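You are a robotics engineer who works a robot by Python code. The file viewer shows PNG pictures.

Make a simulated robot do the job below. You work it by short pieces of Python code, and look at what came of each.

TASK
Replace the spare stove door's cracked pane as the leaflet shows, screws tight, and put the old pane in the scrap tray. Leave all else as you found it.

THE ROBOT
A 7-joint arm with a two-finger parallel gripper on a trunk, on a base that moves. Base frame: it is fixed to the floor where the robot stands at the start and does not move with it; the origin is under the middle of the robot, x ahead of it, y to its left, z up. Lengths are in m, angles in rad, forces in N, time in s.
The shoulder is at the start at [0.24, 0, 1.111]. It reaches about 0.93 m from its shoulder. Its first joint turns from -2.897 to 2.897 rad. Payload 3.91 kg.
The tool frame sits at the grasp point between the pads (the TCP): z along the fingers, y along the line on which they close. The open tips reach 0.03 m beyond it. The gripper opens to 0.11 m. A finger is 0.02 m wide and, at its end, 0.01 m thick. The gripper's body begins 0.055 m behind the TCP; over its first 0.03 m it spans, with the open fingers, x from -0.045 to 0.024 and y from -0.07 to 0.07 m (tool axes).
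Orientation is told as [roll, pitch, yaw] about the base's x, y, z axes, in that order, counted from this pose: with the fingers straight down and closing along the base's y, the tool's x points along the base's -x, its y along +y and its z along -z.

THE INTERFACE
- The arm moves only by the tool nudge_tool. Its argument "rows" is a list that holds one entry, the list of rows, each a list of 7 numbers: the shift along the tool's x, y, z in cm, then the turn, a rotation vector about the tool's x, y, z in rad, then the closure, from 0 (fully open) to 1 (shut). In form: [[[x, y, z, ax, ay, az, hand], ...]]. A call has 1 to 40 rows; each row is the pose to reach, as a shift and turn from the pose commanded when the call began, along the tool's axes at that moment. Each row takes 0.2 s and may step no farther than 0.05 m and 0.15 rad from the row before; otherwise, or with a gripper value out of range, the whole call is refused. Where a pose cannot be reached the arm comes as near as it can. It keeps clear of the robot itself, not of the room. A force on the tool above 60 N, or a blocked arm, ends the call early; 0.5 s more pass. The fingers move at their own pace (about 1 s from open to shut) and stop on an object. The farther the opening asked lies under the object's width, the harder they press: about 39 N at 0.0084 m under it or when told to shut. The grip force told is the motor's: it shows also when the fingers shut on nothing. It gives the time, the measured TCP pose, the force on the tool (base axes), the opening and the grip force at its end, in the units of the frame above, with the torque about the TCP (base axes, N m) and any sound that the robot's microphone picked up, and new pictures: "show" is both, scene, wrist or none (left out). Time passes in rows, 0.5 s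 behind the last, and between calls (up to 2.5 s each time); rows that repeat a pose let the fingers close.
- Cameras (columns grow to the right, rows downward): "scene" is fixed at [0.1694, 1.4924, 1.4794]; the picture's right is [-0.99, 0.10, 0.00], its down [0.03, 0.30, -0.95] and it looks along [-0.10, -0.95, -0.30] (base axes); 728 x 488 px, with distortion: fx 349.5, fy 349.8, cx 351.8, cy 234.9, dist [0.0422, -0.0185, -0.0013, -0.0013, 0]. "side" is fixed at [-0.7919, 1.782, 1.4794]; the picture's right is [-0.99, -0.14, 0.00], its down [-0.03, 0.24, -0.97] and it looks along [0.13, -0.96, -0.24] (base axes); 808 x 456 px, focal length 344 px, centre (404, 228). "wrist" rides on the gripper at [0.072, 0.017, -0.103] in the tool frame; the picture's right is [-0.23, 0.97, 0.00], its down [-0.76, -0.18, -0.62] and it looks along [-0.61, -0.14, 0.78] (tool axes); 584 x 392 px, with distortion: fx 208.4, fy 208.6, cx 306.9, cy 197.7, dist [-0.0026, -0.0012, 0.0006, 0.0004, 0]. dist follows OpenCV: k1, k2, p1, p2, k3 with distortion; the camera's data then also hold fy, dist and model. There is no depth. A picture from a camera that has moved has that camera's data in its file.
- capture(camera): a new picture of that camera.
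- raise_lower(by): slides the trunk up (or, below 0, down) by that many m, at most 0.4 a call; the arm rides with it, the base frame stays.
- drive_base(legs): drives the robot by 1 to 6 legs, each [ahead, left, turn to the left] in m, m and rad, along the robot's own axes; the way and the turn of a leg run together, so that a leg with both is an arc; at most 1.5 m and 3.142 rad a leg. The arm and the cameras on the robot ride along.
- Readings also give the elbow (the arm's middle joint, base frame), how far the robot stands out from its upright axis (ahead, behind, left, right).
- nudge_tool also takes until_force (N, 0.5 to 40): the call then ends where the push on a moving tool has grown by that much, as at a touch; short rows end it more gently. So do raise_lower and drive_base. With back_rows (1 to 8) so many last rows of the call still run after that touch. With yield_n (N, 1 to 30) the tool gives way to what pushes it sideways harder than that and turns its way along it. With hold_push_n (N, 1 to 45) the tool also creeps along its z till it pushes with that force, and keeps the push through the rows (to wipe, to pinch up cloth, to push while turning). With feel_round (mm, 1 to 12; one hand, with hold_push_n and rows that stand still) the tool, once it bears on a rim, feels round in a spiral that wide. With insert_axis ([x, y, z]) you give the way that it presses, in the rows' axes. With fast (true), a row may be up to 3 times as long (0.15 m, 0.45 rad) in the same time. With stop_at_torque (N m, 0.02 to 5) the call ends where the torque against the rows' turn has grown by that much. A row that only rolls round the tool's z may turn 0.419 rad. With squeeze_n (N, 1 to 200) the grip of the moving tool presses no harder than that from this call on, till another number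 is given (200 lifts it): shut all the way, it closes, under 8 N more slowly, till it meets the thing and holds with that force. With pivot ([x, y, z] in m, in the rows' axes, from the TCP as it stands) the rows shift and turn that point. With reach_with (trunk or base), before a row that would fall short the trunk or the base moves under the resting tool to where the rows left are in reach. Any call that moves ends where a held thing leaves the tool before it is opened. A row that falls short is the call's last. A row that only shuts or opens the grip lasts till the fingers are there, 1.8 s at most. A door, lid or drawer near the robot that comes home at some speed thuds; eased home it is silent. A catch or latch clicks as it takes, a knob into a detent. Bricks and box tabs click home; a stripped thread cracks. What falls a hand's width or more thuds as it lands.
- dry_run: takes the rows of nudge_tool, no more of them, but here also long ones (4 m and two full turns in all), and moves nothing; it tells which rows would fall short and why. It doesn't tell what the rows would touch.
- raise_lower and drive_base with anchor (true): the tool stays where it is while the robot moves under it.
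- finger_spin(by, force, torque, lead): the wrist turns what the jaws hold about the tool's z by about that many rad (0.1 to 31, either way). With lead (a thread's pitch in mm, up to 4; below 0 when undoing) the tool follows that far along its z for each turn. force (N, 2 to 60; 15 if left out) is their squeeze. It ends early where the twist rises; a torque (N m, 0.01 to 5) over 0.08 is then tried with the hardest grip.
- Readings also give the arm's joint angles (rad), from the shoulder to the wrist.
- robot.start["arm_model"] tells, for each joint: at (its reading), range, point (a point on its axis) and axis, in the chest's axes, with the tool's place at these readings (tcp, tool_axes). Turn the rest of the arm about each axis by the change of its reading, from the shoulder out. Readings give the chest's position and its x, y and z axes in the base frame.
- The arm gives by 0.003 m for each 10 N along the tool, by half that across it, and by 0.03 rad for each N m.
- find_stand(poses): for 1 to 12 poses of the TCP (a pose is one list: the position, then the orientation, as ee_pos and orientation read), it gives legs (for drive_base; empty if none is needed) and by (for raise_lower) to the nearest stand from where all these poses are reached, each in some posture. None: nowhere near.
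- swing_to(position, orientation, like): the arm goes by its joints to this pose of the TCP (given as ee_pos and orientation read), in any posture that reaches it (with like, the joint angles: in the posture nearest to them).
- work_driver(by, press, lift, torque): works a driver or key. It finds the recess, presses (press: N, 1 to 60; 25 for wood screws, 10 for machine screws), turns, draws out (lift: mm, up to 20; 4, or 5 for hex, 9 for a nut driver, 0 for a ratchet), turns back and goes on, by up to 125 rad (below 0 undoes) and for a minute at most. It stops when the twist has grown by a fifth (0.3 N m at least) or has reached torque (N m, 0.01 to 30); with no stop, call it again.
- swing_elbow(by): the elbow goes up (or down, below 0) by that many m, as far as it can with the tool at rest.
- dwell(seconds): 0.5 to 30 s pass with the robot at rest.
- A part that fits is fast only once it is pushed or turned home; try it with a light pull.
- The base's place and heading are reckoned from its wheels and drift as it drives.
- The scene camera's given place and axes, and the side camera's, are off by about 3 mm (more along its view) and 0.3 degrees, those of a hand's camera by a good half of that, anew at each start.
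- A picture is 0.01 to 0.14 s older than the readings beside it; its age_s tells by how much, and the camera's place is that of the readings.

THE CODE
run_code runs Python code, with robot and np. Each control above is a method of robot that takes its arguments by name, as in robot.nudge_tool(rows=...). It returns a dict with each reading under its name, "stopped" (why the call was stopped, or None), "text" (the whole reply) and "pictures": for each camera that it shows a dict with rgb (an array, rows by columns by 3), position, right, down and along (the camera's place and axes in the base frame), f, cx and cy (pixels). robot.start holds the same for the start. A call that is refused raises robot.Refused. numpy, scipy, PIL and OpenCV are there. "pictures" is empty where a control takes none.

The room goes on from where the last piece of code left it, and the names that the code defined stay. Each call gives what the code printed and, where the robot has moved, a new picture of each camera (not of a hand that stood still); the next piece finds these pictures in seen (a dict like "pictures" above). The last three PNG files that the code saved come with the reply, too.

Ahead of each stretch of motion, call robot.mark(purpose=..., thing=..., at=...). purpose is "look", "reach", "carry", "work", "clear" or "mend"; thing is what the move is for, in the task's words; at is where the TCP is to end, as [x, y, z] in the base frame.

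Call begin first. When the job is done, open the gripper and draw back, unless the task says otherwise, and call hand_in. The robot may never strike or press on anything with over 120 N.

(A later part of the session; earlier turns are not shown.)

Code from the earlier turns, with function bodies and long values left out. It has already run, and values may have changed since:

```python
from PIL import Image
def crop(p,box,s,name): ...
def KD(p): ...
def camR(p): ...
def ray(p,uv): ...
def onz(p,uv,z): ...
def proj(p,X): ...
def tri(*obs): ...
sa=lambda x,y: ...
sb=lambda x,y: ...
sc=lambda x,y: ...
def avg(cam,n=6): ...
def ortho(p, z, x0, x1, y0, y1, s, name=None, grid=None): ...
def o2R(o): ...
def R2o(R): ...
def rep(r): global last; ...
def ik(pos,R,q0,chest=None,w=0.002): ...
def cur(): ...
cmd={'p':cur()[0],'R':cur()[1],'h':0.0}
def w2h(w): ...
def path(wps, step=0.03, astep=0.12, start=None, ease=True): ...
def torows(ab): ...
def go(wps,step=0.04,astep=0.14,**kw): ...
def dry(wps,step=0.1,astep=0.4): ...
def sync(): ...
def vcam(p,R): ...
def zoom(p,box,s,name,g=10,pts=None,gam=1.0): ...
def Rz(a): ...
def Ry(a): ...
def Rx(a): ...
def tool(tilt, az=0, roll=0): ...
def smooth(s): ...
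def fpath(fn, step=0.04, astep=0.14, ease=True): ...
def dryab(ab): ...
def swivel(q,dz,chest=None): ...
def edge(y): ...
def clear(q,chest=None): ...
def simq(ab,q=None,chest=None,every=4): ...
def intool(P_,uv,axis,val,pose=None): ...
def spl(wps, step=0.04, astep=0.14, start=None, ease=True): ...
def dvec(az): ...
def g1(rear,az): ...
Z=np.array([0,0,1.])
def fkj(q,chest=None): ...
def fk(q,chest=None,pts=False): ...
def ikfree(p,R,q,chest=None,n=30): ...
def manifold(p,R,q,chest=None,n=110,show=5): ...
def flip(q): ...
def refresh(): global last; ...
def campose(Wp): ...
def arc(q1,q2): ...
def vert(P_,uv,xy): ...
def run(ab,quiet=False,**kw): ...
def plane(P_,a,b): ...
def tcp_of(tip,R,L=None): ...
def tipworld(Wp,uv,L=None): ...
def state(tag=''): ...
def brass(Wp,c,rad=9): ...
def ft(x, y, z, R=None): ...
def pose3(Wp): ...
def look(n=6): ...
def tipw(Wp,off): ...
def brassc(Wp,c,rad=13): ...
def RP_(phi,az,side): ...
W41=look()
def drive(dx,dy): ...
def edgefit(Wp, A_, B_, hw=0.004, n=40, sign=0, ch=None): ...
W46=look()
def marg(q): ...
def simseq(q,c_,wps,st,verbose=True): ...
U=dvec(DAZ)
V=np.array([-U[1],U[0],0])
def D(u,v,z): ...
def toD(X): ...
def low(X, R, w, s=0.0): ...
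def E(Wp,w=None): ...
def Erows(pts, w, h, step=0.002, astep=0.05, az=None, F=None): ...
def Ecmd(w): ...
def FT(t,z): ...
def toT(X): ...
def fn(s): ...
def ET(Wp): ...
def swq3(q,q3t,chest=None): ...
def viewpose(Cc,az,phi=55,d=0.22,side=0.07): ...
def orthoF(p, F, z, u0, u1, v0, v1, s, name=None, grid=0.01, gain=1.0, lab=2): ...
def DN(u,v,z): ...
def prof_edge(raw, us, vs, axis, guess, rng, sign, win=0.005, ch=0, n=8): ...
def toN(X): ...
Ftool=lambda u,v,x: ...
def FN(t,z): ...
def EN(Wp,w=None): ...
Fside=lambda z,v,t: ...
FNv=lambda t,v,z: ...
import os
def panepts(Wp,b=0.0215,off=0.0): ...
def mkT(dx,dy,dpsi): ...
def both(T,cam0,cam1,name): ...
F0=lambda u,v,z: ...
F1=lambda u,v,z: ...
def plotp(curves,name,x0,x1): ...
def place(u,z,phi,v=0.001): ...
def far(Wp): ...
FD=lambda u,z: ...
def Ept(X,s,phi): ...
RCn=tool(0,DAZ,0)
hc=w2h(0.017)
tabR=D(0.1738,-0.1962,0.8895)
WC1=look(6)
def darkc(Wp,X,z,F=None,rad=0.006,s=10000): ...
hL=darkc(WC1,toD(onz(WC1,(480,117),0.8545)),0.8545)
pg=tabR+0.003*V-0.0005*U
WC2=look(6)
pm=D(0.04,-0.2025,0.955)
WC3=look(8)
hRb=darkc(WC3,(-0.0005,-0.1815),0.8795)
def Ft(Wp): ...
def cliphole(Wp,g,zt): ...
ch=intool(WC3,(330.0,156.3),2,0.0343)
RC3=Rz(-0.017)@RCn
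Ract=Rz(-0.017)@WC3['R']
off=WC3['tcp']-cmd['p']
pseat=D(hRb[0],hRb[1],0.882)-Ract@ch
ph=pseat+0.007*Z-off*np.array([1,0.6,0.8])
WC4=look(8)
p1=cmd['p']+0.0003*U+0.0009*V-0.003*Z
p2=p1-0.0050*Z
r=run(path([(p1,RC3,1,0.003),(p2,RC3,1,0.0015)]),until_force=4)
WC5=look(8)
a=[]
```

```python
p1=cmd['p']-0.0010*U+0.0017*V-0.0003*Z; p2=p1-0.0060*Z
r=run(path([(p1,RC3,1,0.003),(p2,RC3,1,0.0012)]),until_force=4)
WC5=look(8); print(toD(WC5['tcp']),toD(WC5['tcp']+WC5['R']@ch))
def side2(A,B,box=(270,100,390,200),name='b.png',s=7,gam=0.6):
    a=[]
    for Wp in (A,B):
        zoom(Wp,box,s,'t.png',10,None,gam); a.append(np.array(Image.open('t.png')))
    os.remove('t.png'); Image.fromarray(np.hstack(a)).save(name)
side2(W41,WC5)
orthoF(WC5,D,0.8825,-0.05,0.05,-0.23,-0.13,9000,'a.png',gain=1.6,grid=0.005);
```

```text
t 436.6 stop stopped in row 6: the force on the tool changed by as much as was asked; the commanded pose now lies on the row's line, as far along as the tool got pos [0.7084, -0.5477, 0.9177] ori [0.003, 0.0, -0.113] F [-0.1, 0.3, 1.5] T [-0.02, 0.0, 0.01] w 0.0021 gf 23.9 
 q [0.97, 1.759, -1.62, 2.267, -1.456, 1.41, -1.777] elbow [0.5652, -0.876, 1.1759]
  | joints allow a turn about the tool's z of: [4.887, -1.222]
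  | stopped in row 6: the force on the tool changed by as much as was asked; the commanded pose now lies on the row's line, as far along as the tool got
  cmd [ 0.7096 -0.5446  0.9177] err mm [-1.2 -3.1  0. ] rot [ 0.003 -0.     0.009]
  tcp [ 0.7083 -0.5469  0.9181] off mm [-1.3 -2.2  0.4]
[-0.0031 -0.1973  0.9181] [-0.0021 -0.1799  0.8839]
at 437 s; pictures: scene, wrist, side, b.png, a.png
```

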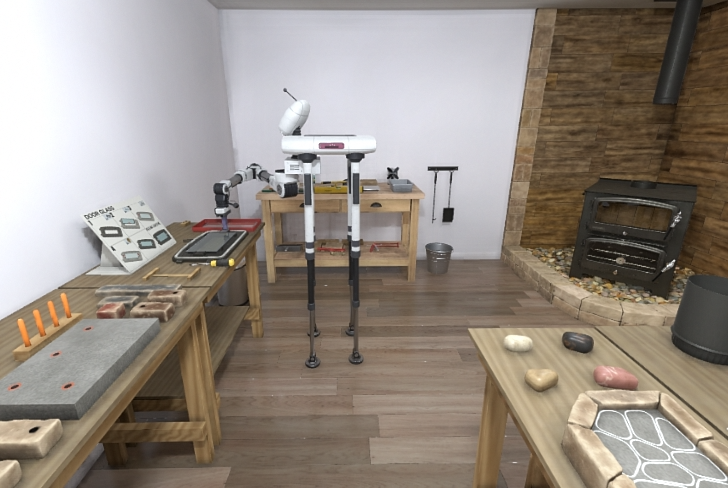

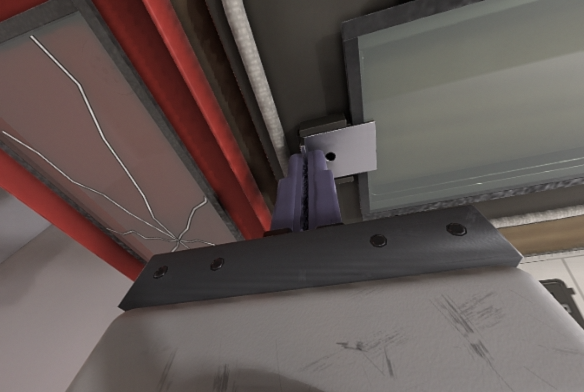

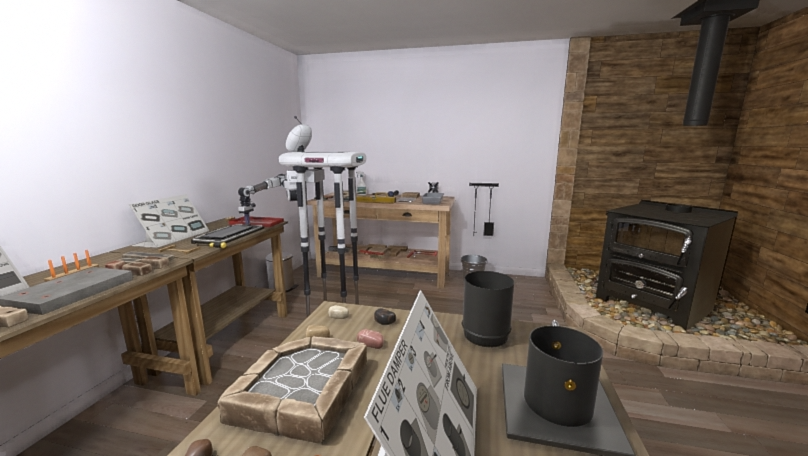

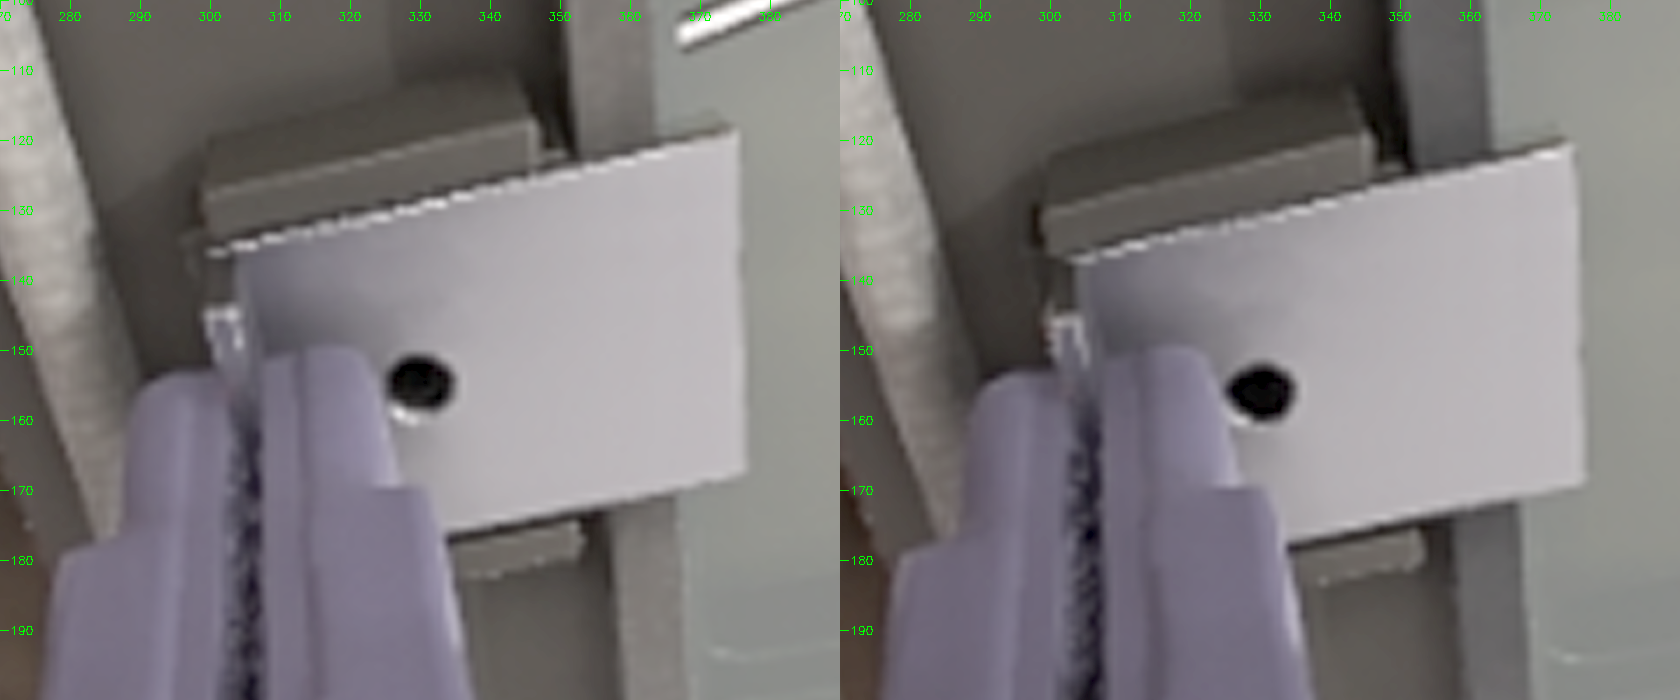

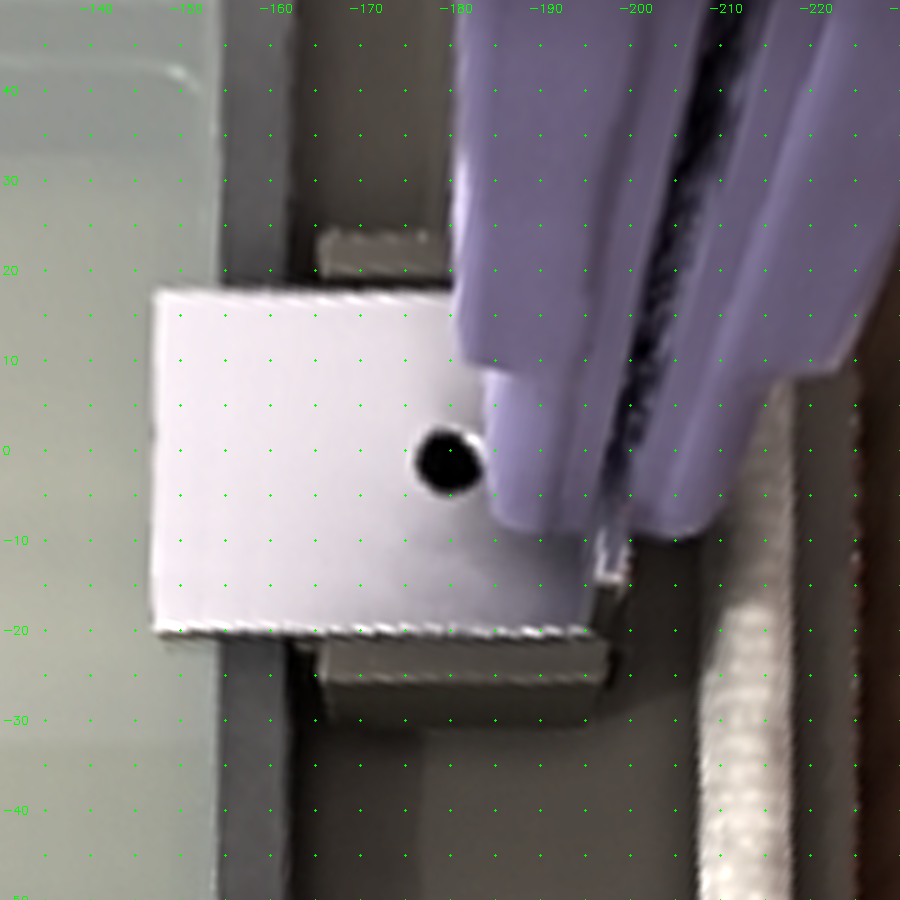

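```python
p1=cmd['p']-0.0011*V+0.0002*U
r=run([(p1,RC3,1)])
WC5b=look(8)
orthoF(WC5b,D,0.8825,-0.05,0.05,-0.23,-0.13,9000,'a.png',gain=1.6,grid=0.005)
robot.mark(purpose='clear',thing='clip',at=[float(x) for x in p1+0.04*Z+0.03*U+0.02*V])
ab=[(p1,RC3,w2h(0.008)),(p1,RC3,hc)]
ab+=spl([(p1+0.02*Z,RC3,hc),(p1+0.036*Z+0.04*U+0.025*V,RC3,hc)],step=0.02,start=ab[-1])
r=run(ab)
WC6=look(8)
orthoF(WC6,D,0.8825,-0.05,0.05,-0.23,-0.13,9000,'b.png',gain=1.3,grid=0.005);
```

```text
t 437.0 stop None pos [0.7094, -0.5479, 0.9181] ori [0.003, 0.0, -0.115] F [-0.3, -1.0, -0.2] T [0.02, 0.01, 0.0] w 0.0021 gf 23.2 
 q [0.974, 1.759, -1.62, 2.267, -1.456, 1.41, -1.78] elbow [0.5632, -0.8755, 1.1739]
  | joints allow a turn about the tool's z of: [4.887, -1.222]
  cmd [ 0.7097 -0.5458  0.9177] err mm [-0.3 -2.1  0.4] rot [ 0.003 -0.     0.007]
  tcp [ 0.7087 -0.548   0.9177] off mm [-1.  -2.3 -0. ]
t 439.0 stop None pos [0.7522, -0.5284, 0.9536] ori [0.003, 0.001, -0.113] F [0.9, -0.3, -0.5] T [0.0, 0.06, 0.05] w 0.0172 gf 0.0 
 q [0.869, 1.792, -1.56, 2.108, -1.372, 1.466, -1.831] elbow [0.5875, -0.8506, 1.1866]
  | joints allow a turn about the tool's z of: [4.887, -1.047]
  cmd [ 0.7521 -0.5251  0.9537] err mm [ 0.1 -3.3 -0.1] rot [0.003 0.001 0.009]
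  tcp [ 0.7513 -0.5268  0.9534] off mm [-0.8 -1.7 -0.3]
at 439 s; pictures: scene, wrist, side, a.png, b.png
```

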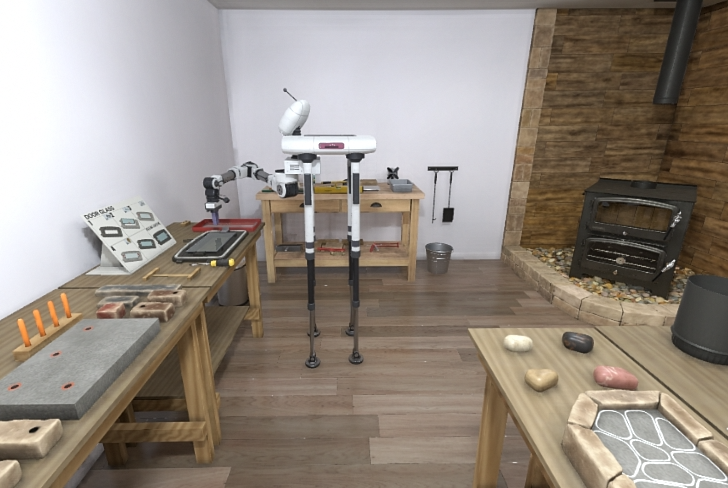

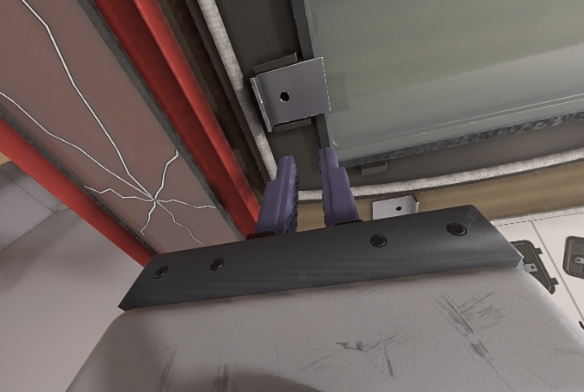

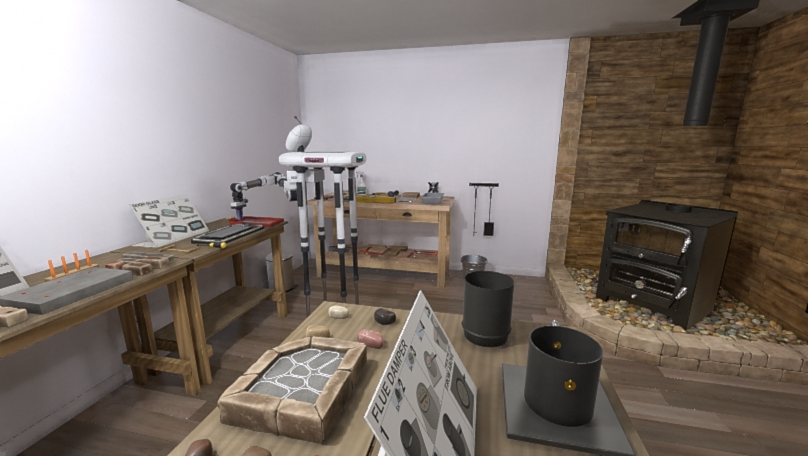

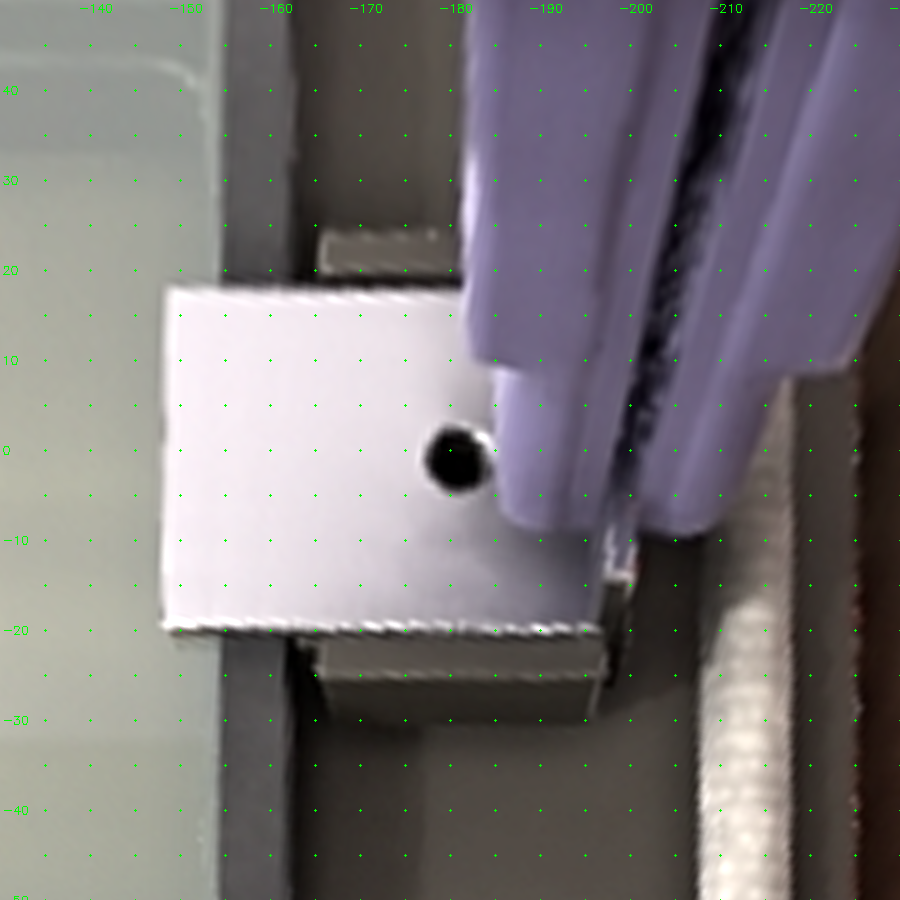

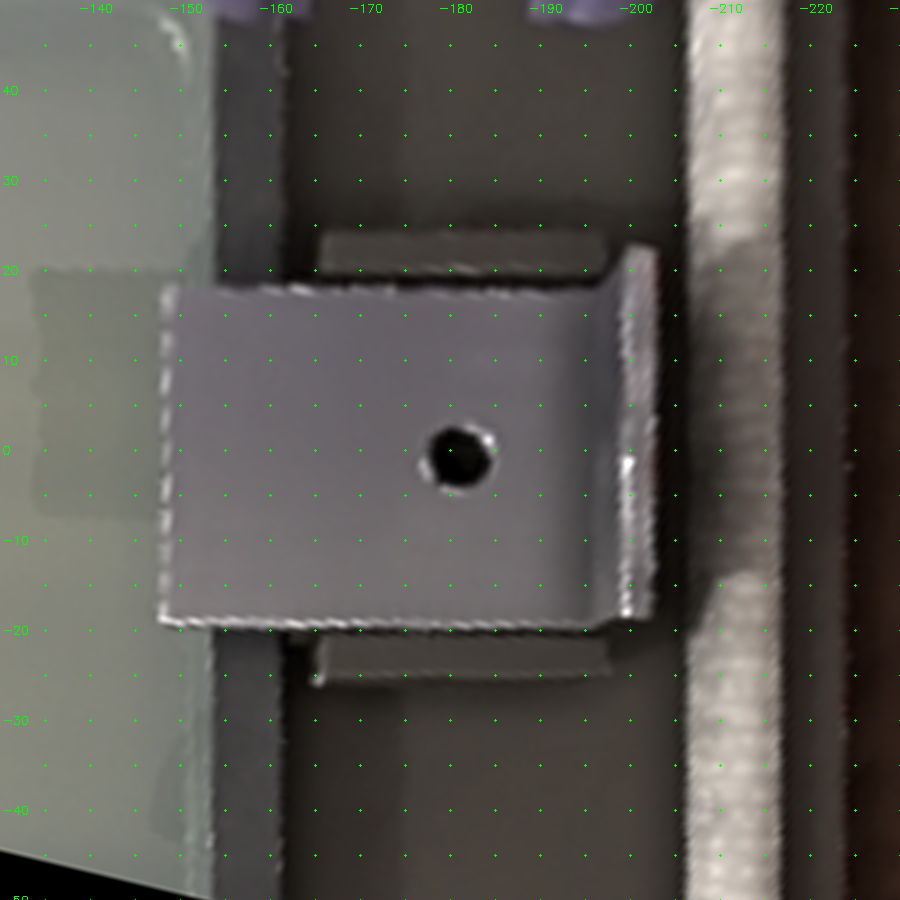

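```python
hRc=darkc(WC6,(-0.0008,-0.181),0.8825); print(hRc)
tabL=D(0.1682,-0.0660,0.8895); RCl=Rz(-0.012)@RCn
ab=spl([(tabL+0.055*Z-0.03*U-0.02*V,RCl,hc),(tabL+0.02*Z,RCl,hc)],step=0.03)
ab+=path([(tabL,RCl,hc,0.007)],start=ab[-1])
robot.mark(purpose='reach',thing='clip',at=[float(x) for x in tabL])
r=run(ab)
WC7=look(6); print(toD(WC7['tcp']))
side2(W46,WC7,(225,115,345,215))
```

```text
[-0.0009 -0.1809  0.0063]
t 441.6 stop None pos [0.8919, -0.4343, 0.8909] ori [-0.002, -0.005, -0.107] F [0.0, -0.1, 0.3] T [0.05, 0.0, 0.03] w 0.0172 gf 0.1 
 q [0.435, 1.67, -1.712, 1.524, -1.466, 1.433, -1.993] elbow [0.6809, -0.7265, 1.1406]
  | joints allow a turn about the tool's z of: [5.061, -0.873]
  cmd [ 0.8924 -0.4343  0.8895] err mm [-0.5 -0.   1.4] rot [-0.003 -0.005  0.01 ]
  tcp [ 0.8908 -0.4342  0.8904] off mm [-1.6  0.1  0.9]
[ 0.1666 -0.0661  0.8904]
at 442 s; pictures: scene, wrist, side, b.png
```

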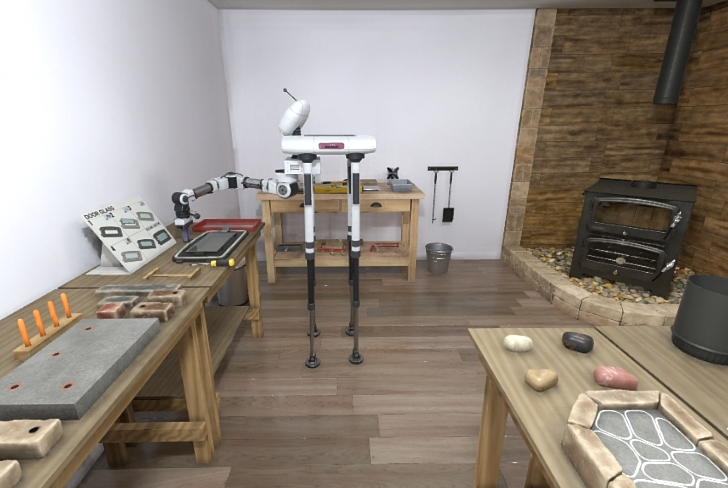

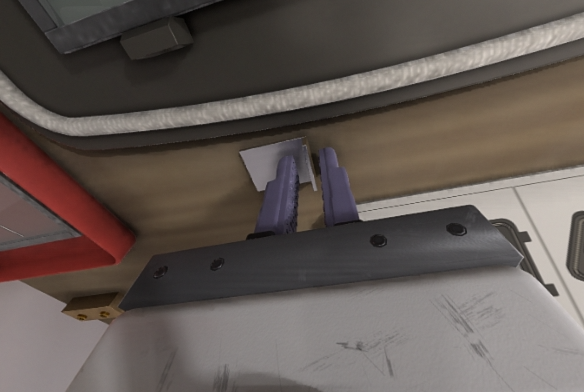

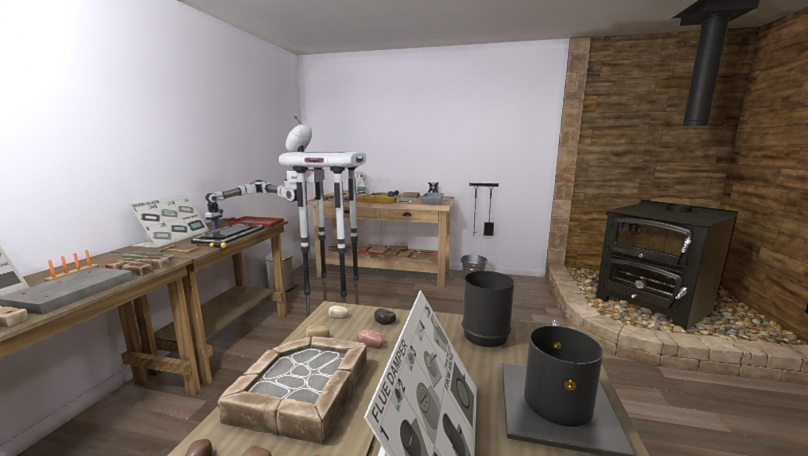

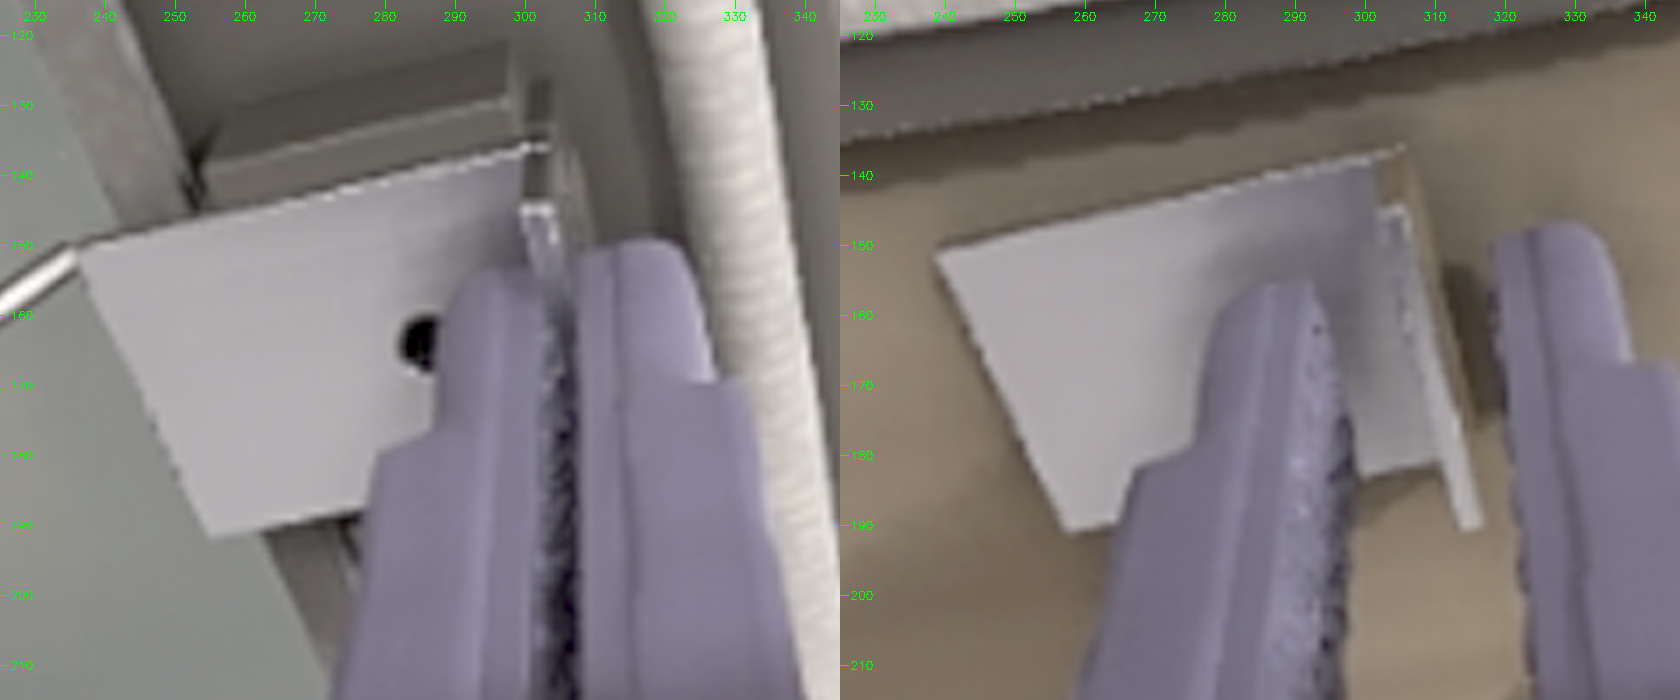

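```python
pg=tabL+0.0013*V-0.001*Z
r=run([(pg,RCl,hc),(pg,RCl,1.0)],squeeze_n=25)
assert 0.0005<r['grip_width']<0.005
pm=D(0.045,0.194,0.955)
robot.mark(purpose='carry',thing='clip',at=[float(x) for x in D(0.002,0.194,0.917)])
ab=spl([(pg+0.035*Z-0.004*U,RCl,1),(D(0.12,-0.01,0.958),RCl,1),(pm,RCl,1)],step=0.03)
simq(ab,every=0)
r=run(ab)
WC8=look(8); print(toD(WC8['tcp']))
orthoF(WC8,D,0.8795,-0.09,0.09,0.04,0.24,6000,'a.png',gain=1.6)
side2(W46,WC8,(225,115,345,215))
print(np.round(cliphole(WC8,-0.0165,0.035),4),np.round(cliphole(W46,-0.0165,0.035),4))
```

```text
t 442.9 stop None pos [0.8907, -0.4335, 0.89] ori [-0.002, -0.005, -0.107] F [0.2, 0.4, -0.2] T [0.02, 0.02, -0.01] w 0.002 gf 38.7 
 q [0.433, 1.669, -1.714, 1.522, -1.468, 1.431, -1.991] elbow [0.6809, -0.7253, 1.1399]
  | joints allow a turn about the tool's z of: [5.061, -0.873]
  cmd [ 0.8925 -0.433   0.8885] err mm [-1.8 -0.5  1.5] rot [-0.003 -0.005  0.01 ]
12 [-0.18  1.74 -1.67  1.23 -1.38  1.54 -1.66] 0.0 elbow [ 0.689 -0.508  1.166] clr 0.209
min clr 0.177
t 446.0 stop None pos [0.7931, -0.164, 0.9528] ori [-0.002, -0.005, -0.107] F [-0.2, -0.2, -0.2] T [0.0, 0.0, 0.01] w 0.0021 gf 24.7 
 q [-0.173, 1.738, -1.669, 1.257, -1.386, 1.532, -1.651] elbow [0.6918, -0.5138, 1.1673]
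  | joints allow a turn about the tool's z of: [4.887, -1.222]
  cmd [ 0.7971 -0.1628  0.955 ] err mm [-4.  -1.2 -2.2] rot [-0.003 -0.005  0.01 ]
  tcp [ 0.7923 -0.1635  0.9533] off mm [-4.8 -0.7 -1.7]
[0.0403 0.1928 0.9533]
[ 0.0174 -0.0192 -0.0475  0.0148  0.1254  0.0139] [ 0.0188 -0.0186 -0.0483 -0.0067  0.1039  0.0001]
at 446 s; pictures: scene, wrist, side, a.png, b.png
```

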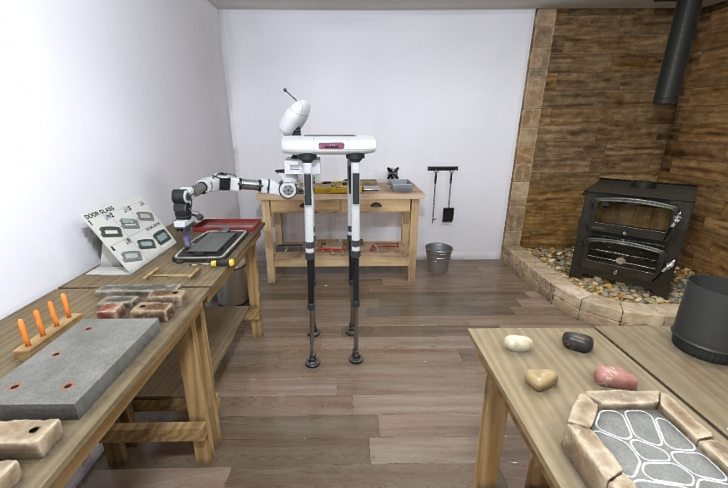

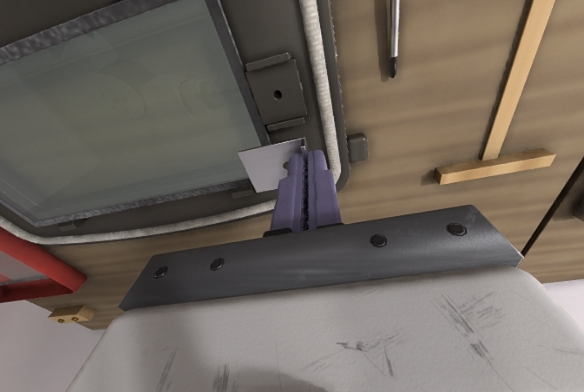

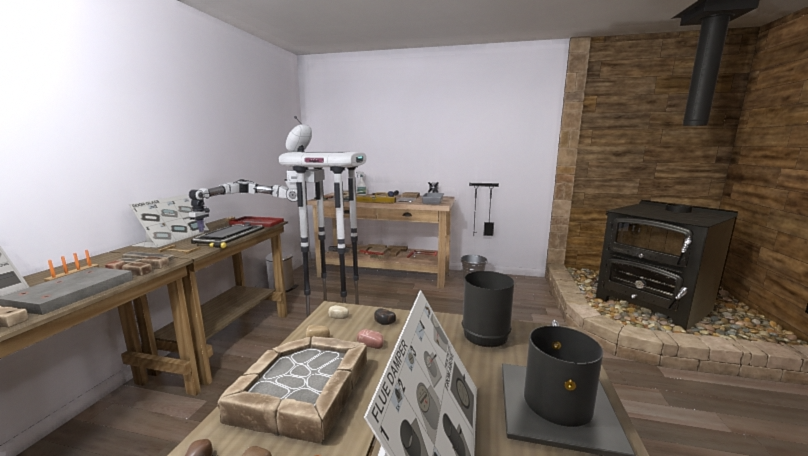

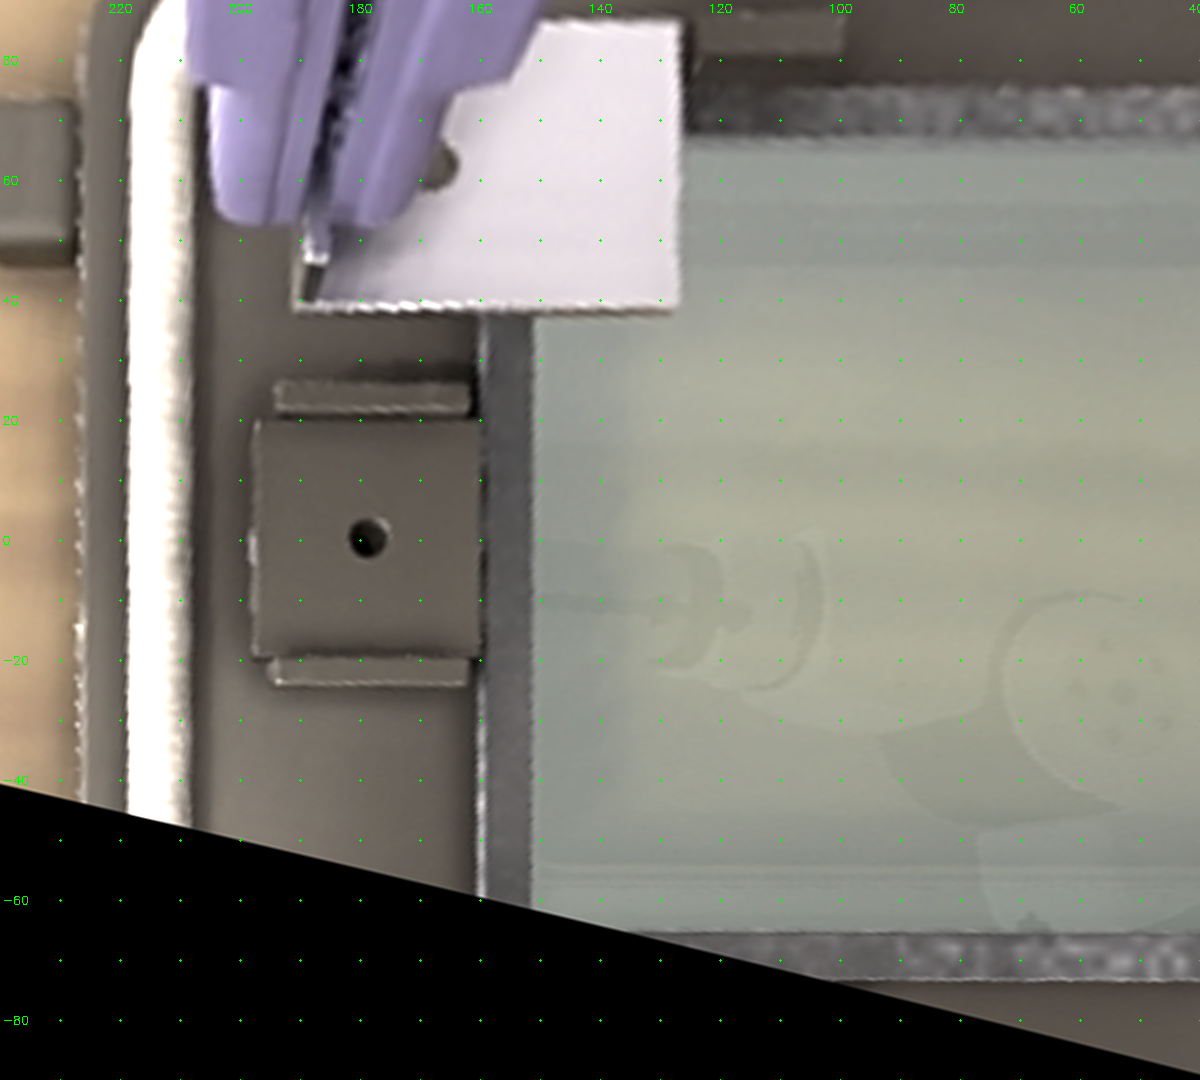

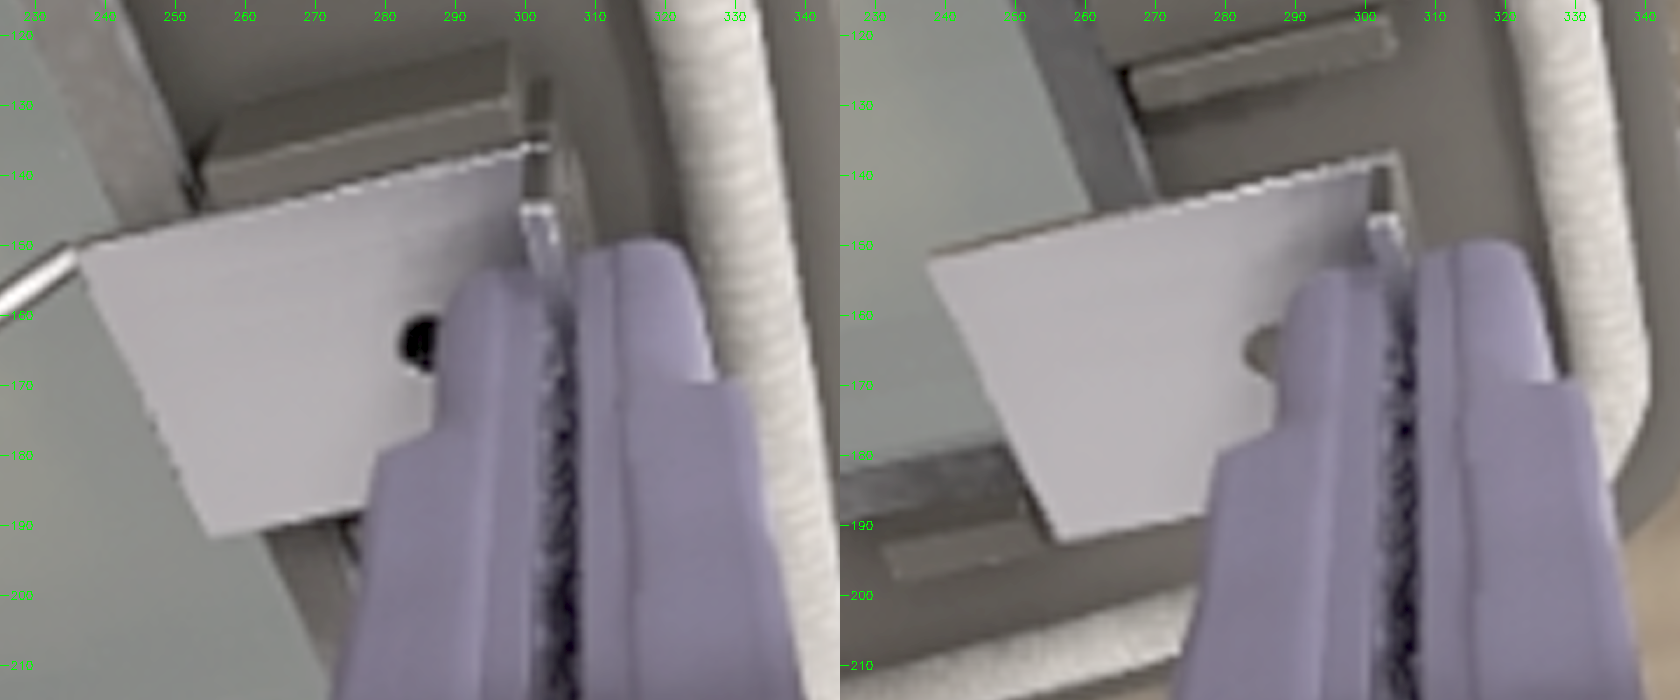

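```python
hLb=darkc(WC8,(0.0005,0.1785),0.8795); print(hLb)
print(np.round(cliphole(WC8,-0.0165,0.0362),4))
ch=intool(WC8,(286.7,165.2),2,0.0362); print(ch,intool(W46,(286.2,164.1),2,0.035))
RC4=Rz(0.008)@RCl; Ract=Rz(0.008)@WC8['R']; off=WC8['tcp']-cmd['p']
pseat=D(hLb[0],hLb[1],0.8825)-Ract@ch; print(toD(pseat))
ph=pseat+0.007*Z-off
r=run(spl([(ph+0.008*Z+0.004*U,RC4,1),(ph,RC4,1)],step=0.012))
WC9=look(8); print(toD(WC9['tcp']),toD(WC9['tcp']+WC9['R']@ch))
orthoF(WC9,D,0.8845,-0.05,0.05,0.13,0.23,9000,'a.png',gain=1.6,grid=0.005);side2(W46,WC9,(225,115,345,215))
```

```text
[0.0001 0.179  0.0057]
[ 0.0169 -0.0198 -0.048   0.0156  0.1699  0.0147]
[-0.0017 -0.0159  0.0362] [-0.0001 -0.0157  0.035 ]
[-0.0018  0.1949  0.9187]
t 447.6 stop None pos [0.7509, -0.1578, 0.9271] ori [-0.004, -0.007, -0.107] F [-0.1, 0.7, -0.8] T [0.03, 0.01, -0.01] w 0.0021 gf 24.2 
 q [-0.162, 1.716, -1.688, 1.391, -1.41, 1.484, -1.529] elbow [0.6941, -0.5166, 1.1579]
  | joints allow a turn about the tool's z of: [4.712, -1.396]
  cmd [ 0.7554 -0.1563  0.9273] err mm [-4.5 -1.5 -0.2] rot [-0.005 -0.007  0.002]
  tcp [ 0.751  -0.1575  0.9269] off mm [-4.4 -1.2 -0.4]
[-0.0014  0.1944  0.9269] [0.0004 0.1784 0.8908]
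at 448 s; pictures: scene, wrist, side, a.png, b.png
```

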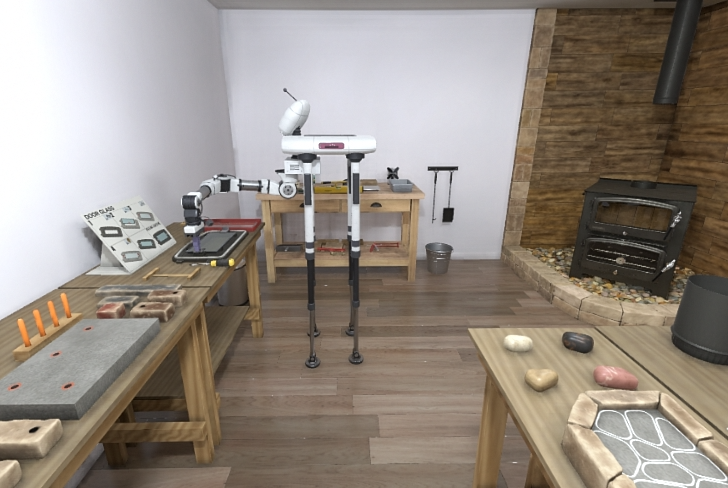

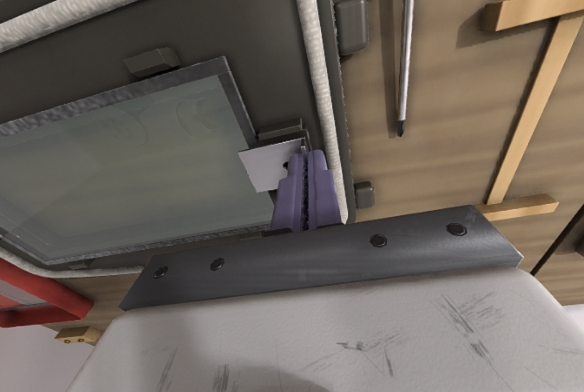

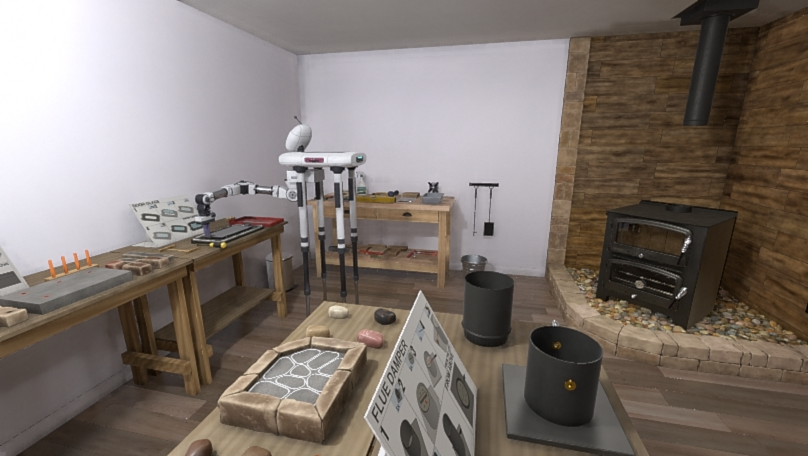

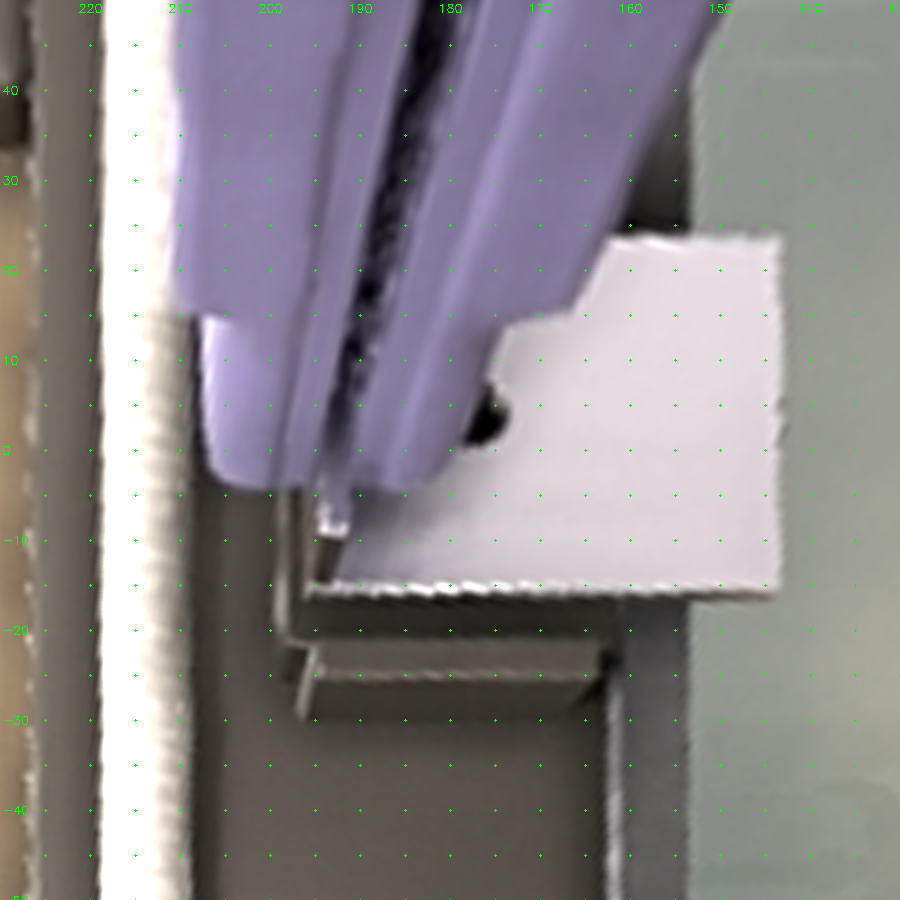

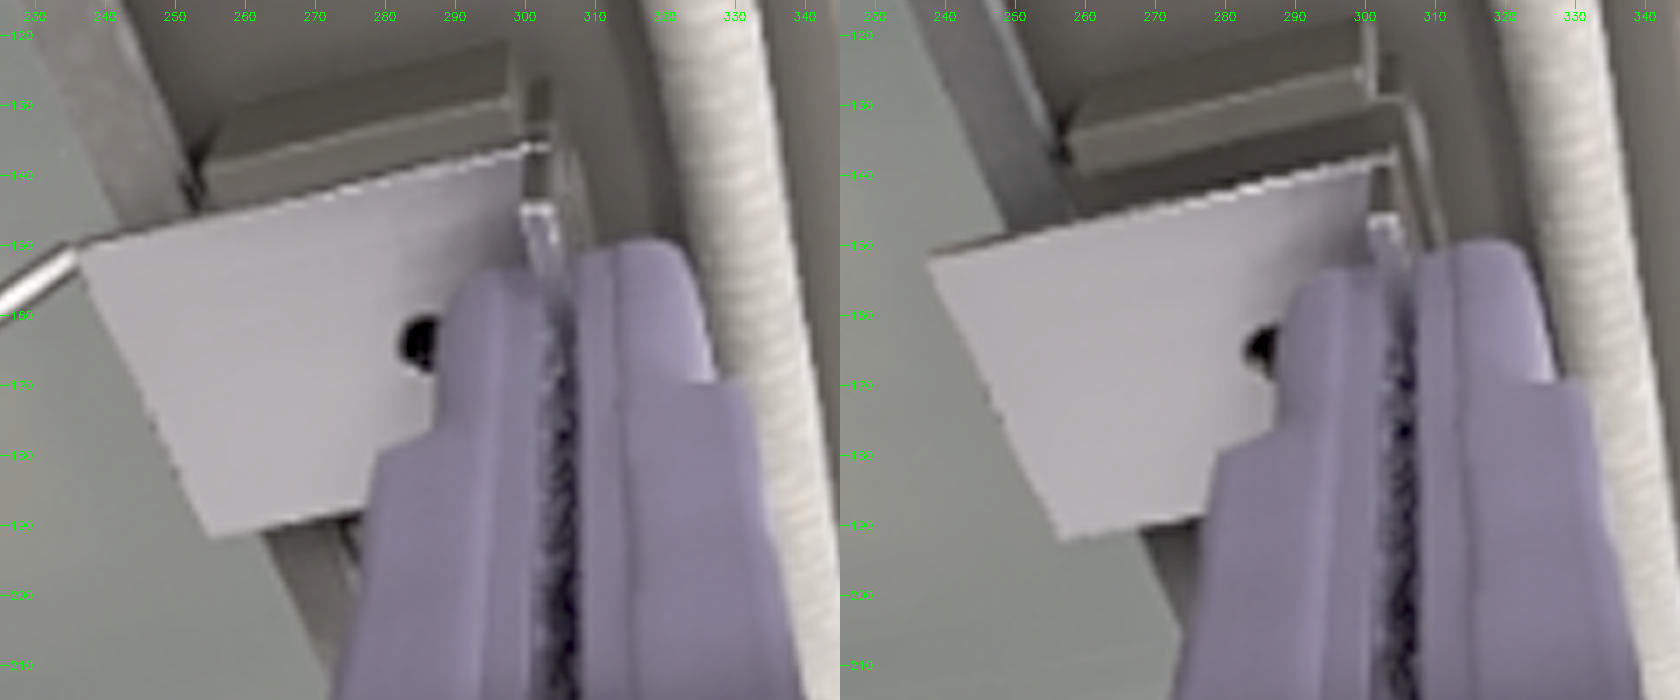

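```python
RC4=Rz(0.006)@RC4
p1=cmd['p']-0.0014*U+0.0007*V-0.002*Z; p2=p1-0.0066*Z
r=run(path([(p1,RC4,1,0.002),(p2,RC4,1,0.0013)]),until_force=4)
WC10=look(8); print(toD(WC10['tcp']),toD(WC10['tcp']+WC10['R']@ch))
orthoF(WC10,D,0.8825,-0.05,0.05,0.13,0.23,9000,'a.png',gain=1.6,grid=0.005);side2(W46,WC10,(225,115,345,215))
```

```text
t 449.5 stop None pos [0.751, -0.1573, 0.9189] ori [0.0, -0.003, -0.098] F [-0.6, -0.3, 0.0] T [0.01, 0.01, 0.01] w 0.0021 gf 24.2 
 q [-0.164, 1.707, -1.696, 1.395, -1.419, 1.473, -1.534] elbow [0.6938, -0.5136, 1.1538]
  | joints allow a turn about the tool's z of: [4.712, -1.396]
  cmd [ 0.7541 -0.1554  0.9187] err mm [-3.1 -1.9  0.2] rot [-0.    -0.003  0.005]
  tcp [ 0.7498 -0.1573  0.9194] off mm [-4.3 -1.9  0.6]
[-0.0026  0.1945  0.9194] [-0.0006  0.1786  0.8832]
at 450 s; pictures: scene, wrist, side, a.png, b.png
```

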